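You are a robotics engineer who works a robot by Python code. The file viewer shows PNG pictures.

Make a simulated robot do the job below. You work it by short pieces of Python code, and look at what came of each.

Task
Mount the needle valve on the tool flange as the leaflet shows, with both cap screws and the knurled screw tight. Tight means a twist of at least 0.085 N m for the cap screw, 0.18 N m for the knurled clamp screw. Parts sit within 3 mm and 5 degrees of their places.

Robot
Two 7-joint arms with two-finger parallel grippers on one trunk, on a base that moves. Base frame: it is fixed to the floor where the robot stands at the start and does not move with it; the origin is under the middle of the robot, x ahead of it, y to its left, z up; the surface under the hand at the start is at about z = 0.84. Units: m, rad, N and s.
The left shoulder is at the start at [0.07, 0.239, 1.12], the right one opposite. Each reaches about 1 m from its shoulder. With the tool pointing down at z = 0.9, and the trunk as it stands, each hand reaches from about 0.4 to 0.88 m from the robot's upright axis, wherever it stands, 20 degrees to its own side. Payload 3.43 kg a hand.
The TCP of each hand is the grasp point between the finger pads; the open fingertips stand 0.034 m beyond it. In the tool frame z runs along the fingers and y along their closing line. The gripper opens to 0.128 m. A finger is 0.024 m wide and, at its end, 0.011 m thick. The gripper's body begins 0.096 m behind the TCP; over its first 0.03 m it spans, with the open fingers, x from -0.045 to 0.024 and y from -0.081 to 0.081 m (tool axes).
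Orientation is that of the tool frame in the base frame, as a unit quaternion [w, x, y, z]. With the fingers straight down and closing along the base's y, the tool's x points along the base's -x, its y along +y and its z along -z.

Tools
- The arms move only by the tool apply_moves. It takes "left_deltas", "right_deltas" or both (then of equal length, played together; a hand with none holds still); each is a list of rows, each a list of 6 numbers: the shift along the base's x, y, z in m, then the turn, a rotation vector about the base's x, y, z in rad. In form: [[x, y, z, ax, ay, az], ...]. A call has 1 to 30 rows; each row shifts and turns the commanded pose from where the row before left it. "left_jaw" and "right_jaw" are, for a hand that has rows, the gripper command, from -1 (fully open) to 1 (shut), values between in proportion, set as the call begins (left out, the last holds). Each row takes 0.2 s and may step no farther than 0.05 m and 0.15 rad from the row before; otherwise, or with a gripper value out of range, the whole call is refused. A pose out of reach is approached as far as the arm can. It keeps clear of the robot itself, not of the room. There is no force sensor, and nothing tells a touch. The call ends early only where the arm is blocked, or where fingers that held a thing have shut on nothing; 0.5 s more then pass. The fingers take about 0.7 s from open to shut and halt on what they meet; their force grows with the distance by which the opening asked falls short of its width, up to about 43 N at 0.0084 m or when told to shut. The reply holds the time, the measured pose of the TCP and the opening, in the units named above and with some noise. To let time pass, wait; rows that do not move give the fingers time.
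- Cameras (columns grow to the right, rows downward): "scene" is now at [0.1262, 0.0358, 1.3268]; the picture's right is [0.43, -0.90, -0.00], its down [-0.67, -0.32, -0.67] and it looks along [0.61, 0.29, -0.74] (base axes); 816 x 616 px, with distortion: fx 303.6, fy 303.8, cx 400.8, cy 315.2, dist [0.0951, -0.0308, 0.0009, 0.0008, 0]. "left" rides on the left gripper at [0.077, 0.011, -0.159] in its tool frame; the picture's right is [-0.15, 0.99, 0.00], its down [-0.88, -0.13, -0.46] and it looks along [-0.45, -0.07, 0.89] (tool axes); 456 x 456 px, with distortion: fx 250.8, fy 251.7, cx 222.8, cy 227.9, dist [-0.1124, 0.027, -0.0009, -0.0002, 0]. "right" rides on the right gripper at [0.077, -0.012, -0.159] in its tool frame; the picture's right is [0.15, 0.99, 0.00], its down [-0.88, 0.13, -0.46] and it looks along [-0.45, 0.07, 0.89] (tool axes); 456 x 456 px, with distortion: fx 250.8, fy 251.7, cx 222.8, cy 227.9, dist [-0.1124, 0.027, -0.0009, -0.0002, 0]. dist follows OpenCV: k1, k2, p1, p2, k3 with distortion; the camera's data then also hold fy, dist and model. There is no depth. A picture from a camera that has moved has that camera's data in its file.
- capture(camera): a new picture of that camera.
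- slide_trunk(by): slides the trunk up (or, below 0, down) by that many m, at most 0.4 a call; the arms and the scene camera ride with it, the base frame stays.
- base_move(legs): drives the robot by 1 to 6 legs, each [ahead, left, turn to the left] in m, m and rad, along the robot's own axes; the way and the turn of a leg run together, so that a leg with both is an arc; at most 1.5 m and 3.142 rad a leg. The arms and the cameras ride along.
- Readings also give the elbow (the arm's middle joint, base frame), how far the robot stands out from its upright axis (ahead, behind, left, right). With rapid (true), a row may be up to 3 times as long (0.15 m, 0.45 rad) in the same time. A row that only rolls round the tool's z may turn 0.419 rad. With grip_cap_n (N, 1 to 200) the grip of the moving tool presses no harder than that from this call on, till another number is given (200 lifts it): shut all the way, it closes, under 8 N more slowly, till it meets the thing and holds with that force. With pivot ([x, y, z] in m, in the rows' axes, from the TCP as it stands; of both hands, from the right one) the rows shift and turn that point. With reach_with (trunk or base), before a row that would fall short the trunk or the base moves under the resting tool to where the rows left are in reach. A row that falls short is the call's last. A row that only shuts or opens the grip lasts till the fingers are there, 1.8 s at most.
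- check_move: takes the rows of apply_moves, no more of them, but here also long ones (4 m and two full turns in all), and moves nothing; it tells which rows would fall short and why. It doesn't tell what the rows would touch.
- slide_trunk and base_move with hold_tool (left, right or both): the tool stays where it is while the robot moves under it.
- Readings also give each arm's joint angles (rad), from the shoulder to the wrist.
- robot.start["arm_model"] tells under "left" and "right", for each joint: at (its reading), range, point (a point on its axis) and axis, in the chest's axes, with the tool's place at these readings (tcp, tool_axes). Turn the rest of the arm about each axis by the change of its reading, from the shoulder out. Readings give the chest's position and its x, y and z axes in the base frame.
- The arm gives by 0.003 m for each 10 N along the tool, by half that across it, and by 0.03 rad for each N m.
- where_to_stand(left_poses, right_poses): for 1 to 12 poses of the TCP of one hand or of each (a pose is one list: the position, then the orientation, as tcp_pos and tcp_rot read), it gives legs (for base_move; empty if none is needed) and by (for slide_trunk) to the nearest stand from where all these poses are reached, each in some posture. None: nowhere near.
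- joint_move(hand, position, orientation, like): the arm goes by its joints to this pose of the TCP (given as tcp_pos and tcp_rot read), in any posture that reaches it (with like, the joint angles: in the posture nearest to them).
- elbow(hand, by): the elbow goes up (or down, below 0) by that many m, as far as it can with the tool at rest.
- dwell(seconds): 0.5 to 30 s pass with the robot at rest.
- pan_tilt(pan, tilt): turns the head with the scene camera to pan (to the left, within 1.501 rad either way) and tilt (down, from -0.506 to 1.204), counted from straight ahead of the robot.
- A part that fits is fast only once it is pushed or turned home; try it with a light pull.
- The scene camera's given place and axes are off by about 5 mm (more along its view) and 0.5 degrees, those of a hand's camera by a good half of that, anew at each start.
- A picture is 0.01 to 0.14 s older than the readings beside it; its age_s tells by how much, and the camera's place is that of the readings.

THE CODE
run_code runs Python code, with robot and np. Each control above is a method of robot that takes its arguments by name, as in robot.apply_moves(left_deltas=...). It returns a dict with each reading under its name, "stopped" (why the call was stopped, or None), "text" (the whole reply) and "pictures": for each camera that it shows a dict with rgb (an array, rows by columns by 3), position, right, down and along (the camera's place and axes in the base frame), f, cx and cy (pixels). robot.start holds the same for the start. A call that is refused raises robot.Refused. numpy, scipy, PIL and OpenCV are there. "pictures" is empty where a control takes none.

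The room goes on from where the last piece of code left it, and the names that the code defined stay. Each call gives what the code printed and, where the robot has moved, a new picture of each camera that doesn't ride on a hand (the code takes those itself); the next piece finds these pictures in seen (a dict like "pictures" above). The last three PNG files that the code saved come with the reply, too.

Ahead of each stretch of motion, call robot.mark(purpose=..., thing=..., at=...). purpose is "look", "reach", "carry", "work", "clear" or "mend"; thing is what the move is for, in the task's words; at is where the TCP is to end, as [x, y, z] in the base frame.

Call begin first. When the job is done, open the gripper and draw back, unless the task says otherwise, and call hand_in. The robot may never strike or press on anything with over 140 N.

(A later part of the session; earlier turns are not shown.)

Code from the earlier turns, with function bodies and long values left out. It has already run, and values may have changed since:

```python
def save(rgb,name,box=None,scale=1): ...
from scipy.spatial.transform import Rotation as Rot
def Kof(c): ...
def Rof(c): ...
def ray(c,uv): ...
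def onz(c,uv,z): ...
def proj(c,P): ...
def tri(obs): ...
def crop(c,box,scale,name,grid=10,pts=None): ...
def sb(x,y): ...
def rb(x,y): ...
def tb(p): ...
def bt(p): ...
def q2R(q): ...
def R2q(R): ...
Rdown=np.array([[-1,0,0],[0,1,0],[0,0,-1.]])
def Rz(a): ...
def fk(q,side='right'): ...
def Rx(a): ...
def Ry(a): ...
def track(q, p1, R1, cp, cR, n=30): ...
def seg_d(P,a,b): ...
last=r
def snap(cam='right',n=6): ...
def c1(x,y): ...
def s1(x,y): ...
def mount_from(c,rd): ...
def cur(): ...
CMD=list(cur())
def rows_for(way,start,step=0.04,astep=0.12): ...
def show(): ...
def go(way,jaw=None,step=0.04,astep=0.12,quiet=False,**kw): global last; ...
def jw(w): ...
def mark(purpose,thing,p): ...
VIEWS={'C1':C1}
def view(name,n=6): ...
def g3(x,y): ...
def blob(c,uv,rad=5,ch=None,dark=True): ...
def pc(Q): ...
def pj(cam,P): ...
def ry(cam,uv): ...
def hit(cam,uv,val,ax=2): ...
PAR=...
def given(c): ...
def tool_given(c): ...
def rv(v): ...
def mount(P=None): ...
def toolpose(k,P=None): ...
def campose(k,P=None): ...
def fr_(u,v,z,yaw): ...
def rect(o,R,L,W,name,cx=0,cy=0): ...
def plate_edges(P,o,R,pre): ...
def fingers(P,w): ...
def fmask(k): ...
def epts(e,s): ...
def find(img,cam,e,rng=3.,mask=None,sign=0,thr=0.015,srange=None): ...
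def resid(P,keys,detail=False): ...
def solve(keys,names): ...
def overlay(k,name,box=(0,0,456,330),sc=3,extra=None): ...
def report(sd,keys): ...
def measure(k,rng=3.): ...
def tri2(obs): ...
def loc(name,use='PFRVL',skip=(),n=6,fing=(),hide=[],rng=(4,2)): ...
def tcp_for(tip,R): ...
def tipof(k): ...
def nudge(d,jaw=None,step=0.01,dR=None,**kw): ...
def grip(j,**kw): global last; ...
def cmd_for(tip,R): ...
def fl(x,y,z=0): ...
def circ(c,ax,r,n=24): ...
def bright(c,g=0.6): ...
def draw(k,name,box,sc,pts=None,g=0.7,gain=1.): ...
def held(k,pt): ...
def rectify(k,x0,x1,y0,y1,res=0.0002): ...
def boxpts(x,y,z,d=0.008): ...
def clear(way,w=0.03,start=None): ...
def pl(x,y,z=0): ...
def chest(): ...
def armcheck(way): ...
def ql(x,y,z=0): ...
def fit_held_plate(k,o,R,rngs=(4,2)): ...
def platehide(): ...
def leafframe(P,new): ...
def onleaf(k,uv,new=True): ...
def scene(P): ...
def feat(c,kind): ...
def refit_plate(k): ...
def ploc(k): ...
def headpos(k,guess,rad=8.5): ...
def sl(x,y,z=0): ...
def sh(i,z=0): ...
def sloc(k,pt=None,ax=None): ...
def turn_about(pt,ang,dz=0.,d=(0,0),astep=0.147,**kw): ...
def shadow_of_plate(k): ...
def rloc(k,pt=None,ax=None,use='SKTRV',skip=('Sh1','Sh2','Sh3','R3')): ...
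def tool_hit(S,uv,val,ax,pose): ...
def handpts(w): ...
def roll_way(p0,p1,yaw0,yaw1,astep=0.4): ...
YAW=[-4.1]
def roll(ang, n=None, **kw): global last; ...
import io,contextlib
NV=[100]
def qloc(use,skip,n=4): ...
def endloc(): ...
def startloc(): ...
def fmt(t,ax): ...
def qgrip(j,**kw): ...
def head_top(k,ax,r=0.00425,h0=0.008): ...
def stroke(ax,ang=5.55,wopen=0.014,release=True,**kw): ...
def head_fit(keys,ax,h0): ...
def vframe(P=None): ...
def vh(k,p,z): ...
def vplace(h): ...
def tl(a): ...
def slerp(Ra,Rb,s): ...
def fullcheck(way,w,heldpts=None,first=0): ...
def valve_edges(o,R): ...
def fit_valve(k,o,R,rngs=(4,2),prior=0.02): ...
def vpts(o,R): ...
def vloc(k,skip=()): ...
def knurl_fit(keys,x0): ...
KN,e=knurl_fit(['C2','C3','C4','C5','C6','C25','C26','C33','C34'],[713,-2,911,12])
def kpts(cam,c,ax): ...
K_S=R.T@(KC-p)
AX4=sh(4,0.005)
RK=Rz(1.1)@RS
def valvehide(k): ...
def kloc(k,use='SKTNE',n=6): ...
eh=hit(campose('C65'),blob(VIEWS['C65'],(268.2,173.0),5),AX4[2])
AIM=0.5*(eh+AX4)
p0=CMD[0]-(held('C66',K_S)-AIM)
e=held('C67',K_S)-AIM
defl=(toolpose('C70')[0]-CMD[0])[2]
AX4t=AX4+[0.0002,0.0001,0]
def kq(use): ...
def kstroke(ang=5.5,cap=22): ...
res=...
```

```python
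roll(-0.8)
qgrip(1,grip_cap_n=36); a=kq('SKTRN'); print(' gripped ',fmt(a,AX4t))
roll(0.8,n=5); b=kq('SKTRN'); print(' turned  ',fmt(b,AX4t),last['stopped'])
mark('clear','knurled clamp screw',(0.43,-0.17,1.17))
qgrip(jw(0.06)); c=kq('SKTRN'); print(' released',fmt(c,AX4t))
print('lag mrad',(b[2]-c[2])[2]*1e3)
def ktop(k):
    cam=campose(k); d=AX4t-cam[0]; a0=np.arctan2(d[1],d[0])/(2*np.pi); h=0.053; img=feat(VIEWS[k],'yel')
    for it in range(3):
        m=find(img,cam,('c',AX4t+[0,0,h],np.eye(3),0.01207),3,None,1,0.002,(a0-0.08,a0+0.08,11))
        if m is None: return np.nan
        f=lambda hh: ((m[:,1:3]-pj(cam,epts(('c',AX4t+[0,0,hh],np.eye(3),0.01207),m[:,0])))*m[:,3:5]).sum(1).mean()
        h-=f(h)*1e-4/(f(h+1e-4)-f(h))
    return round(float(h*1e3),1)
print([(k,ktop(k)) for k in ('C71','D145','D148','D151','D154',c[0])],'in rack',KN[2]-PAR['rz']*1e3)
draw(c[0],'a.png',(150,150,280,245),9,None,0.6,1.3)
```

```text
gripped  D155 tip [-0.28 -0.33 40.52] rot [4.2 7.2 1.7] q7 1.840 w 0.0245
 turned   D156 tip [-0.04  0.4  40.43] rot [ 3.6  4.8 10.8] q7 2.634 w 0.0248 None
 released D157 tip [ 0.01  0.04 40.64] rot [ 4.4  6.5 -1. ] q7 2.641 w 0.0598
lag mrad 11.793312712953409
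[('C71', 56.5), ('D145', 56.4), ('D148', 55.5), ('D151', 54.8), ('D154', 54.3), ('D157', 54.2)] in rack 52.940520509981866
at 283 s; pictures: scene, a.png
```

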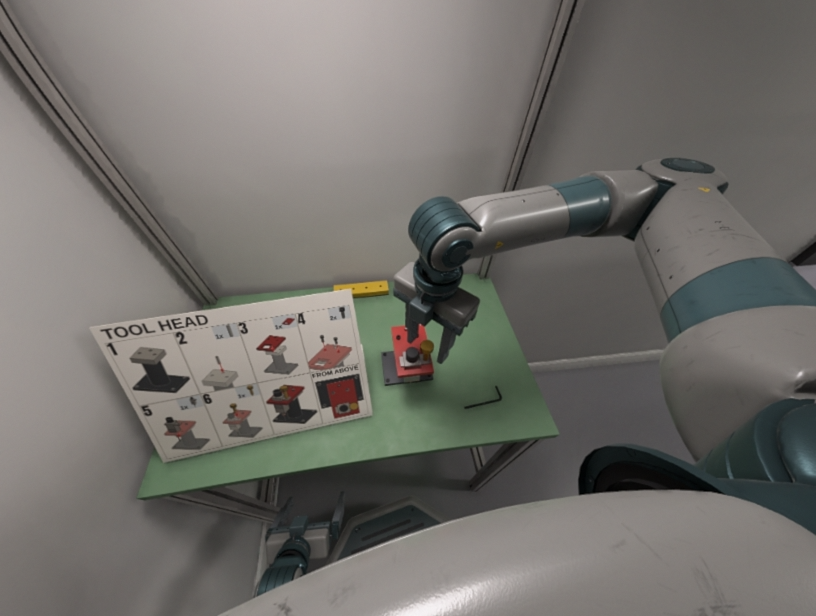

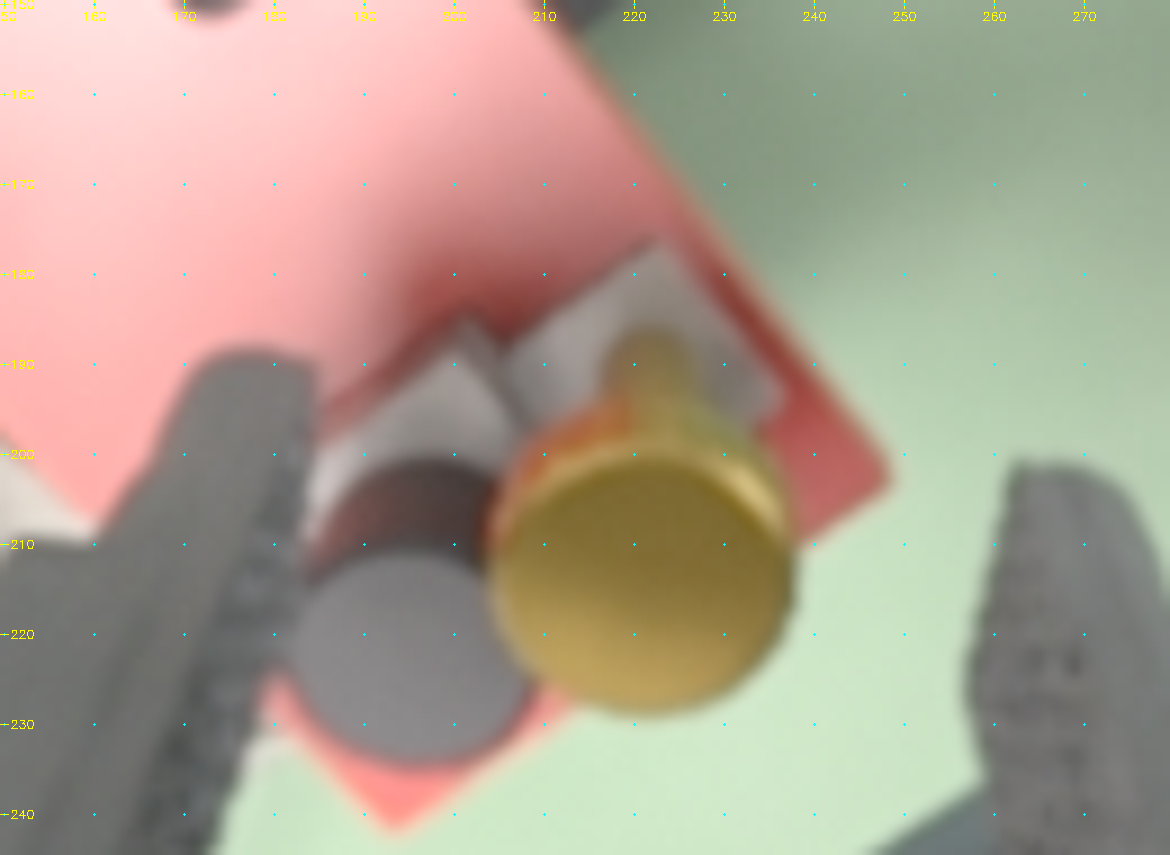

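```python
p0=CMD[0].copy()
way=[(p0+[0,0,0.035],CMD[1],0.018),((0.43,-0.17,1.17),CMD[1])]
if clear(way,0.128)>0.02:
    go(way,jaw=-1,grip_cap_n=200)
    kloc('C80',use='SKTRN')
    draw('C80','a.png',(0,0,456,330),3,None,0.8,1.1)
    SF=snap('scene',3); crop(SF,(320,260,520,430),7,'b.png',0)
    sd=solve(['C80'],['su','sv','sz','syaw']); print('plate vs flange mm',(sh(1)-fl(0.02,0,0.01))*1e3,'deg',np.degrees(PAR['syaw']-PAR['fyaw']))
```

```text
clearance (leaflet, wall): [(0.062, 0.285), (0.065, 0.247)]
t 285.0 tcp [ 0.4276 -0.1726  1.1737] err mm [-2.4387 -2.6484  3.7   ] rot err [ 0.0045  0.0066 -0.0001] w 0.128 
  q [1.543, 1.011, -1.293, 2.351, -1.395, 1.756, 2.335] elb [ 0.3808 -0.5044  1.3394] chest [-0.0416, 0.0055, 1.3378] stopped None
C80 tip [ 427.5105 -173.2294 1138.3581] tcp-cmd [-2.2618 -3.419   2.3568] rot-cmd [ 5.562   6.7106 -4.3645] 
   sd [0.19 0.22 0.13 0.68 0.55 0.52] rms 0.18 R0:0.14 R2:0.07 N1:0.10 S0:-0.08 S1:-0.04 S2:-0.27 S3:0.02 K0a:-0.05 K0b:-0.15 K1a:-0.26 K1b:0.09 T0:0.10 T1:0.15
  tip - hole [  40.4261 -101.513   103.8833] shoulder [  40.0711 -101.1156  117.8732]
plate vs flange mm [-0.1429  0.3235  1.5555] deg 0.11753569880176302
at 285 s; pictures: scene, a.png, b.png
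```

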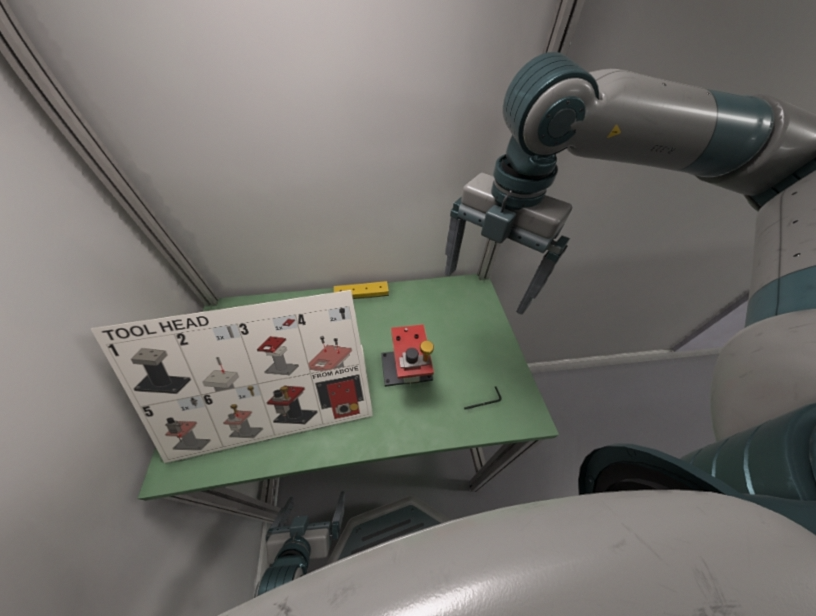

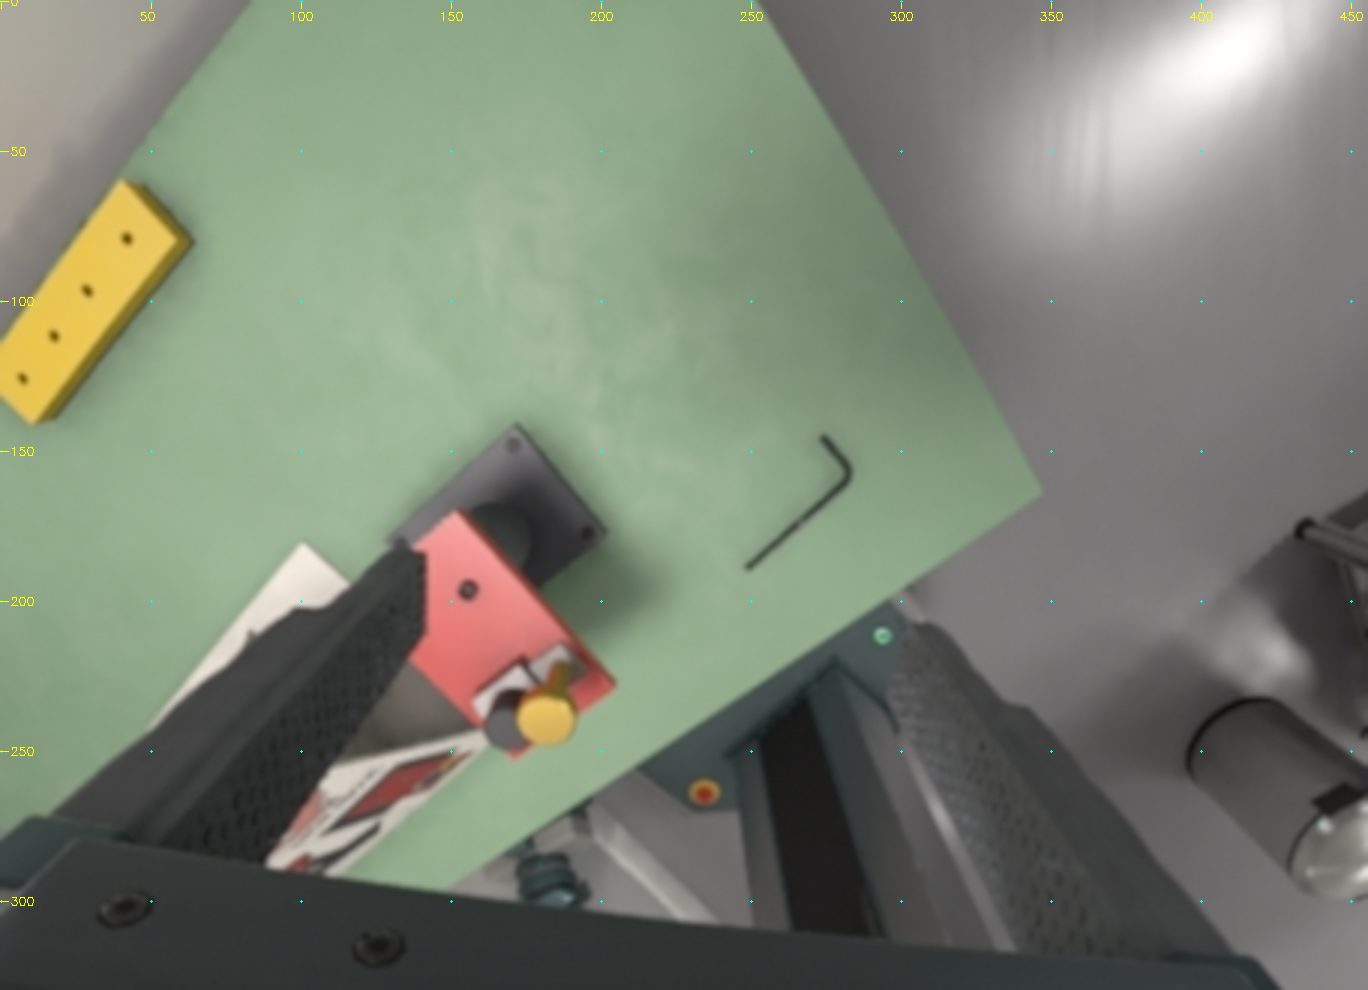

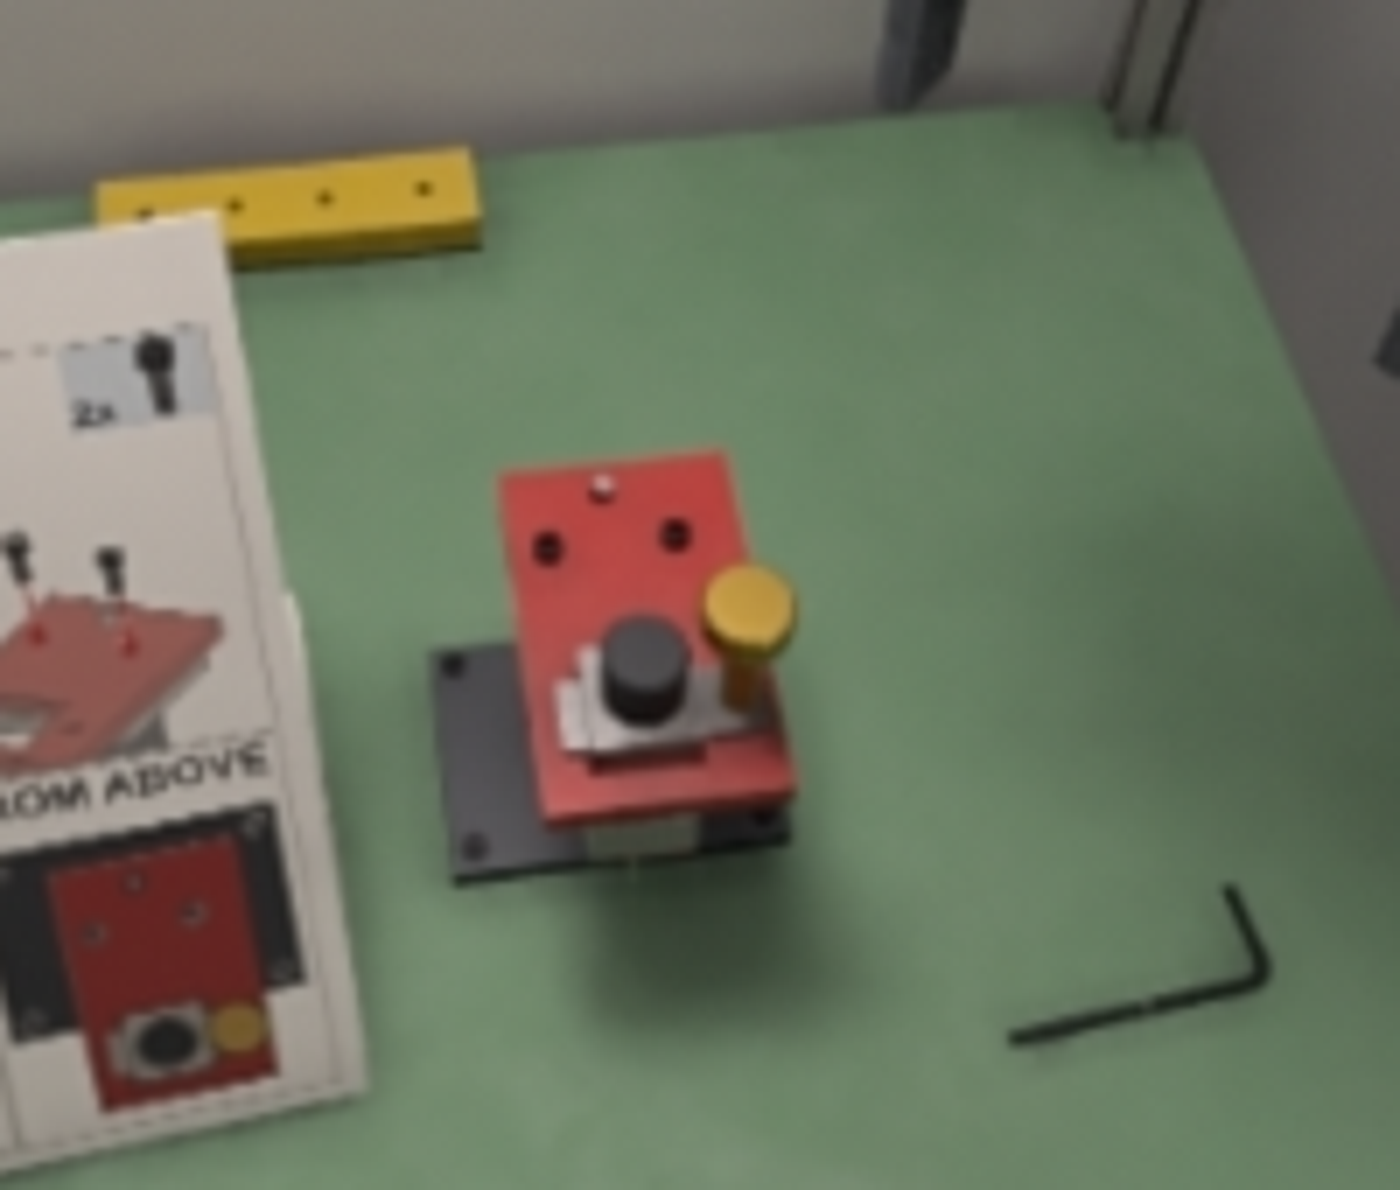

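Request:
hand_in()

```text
Handed in.
```

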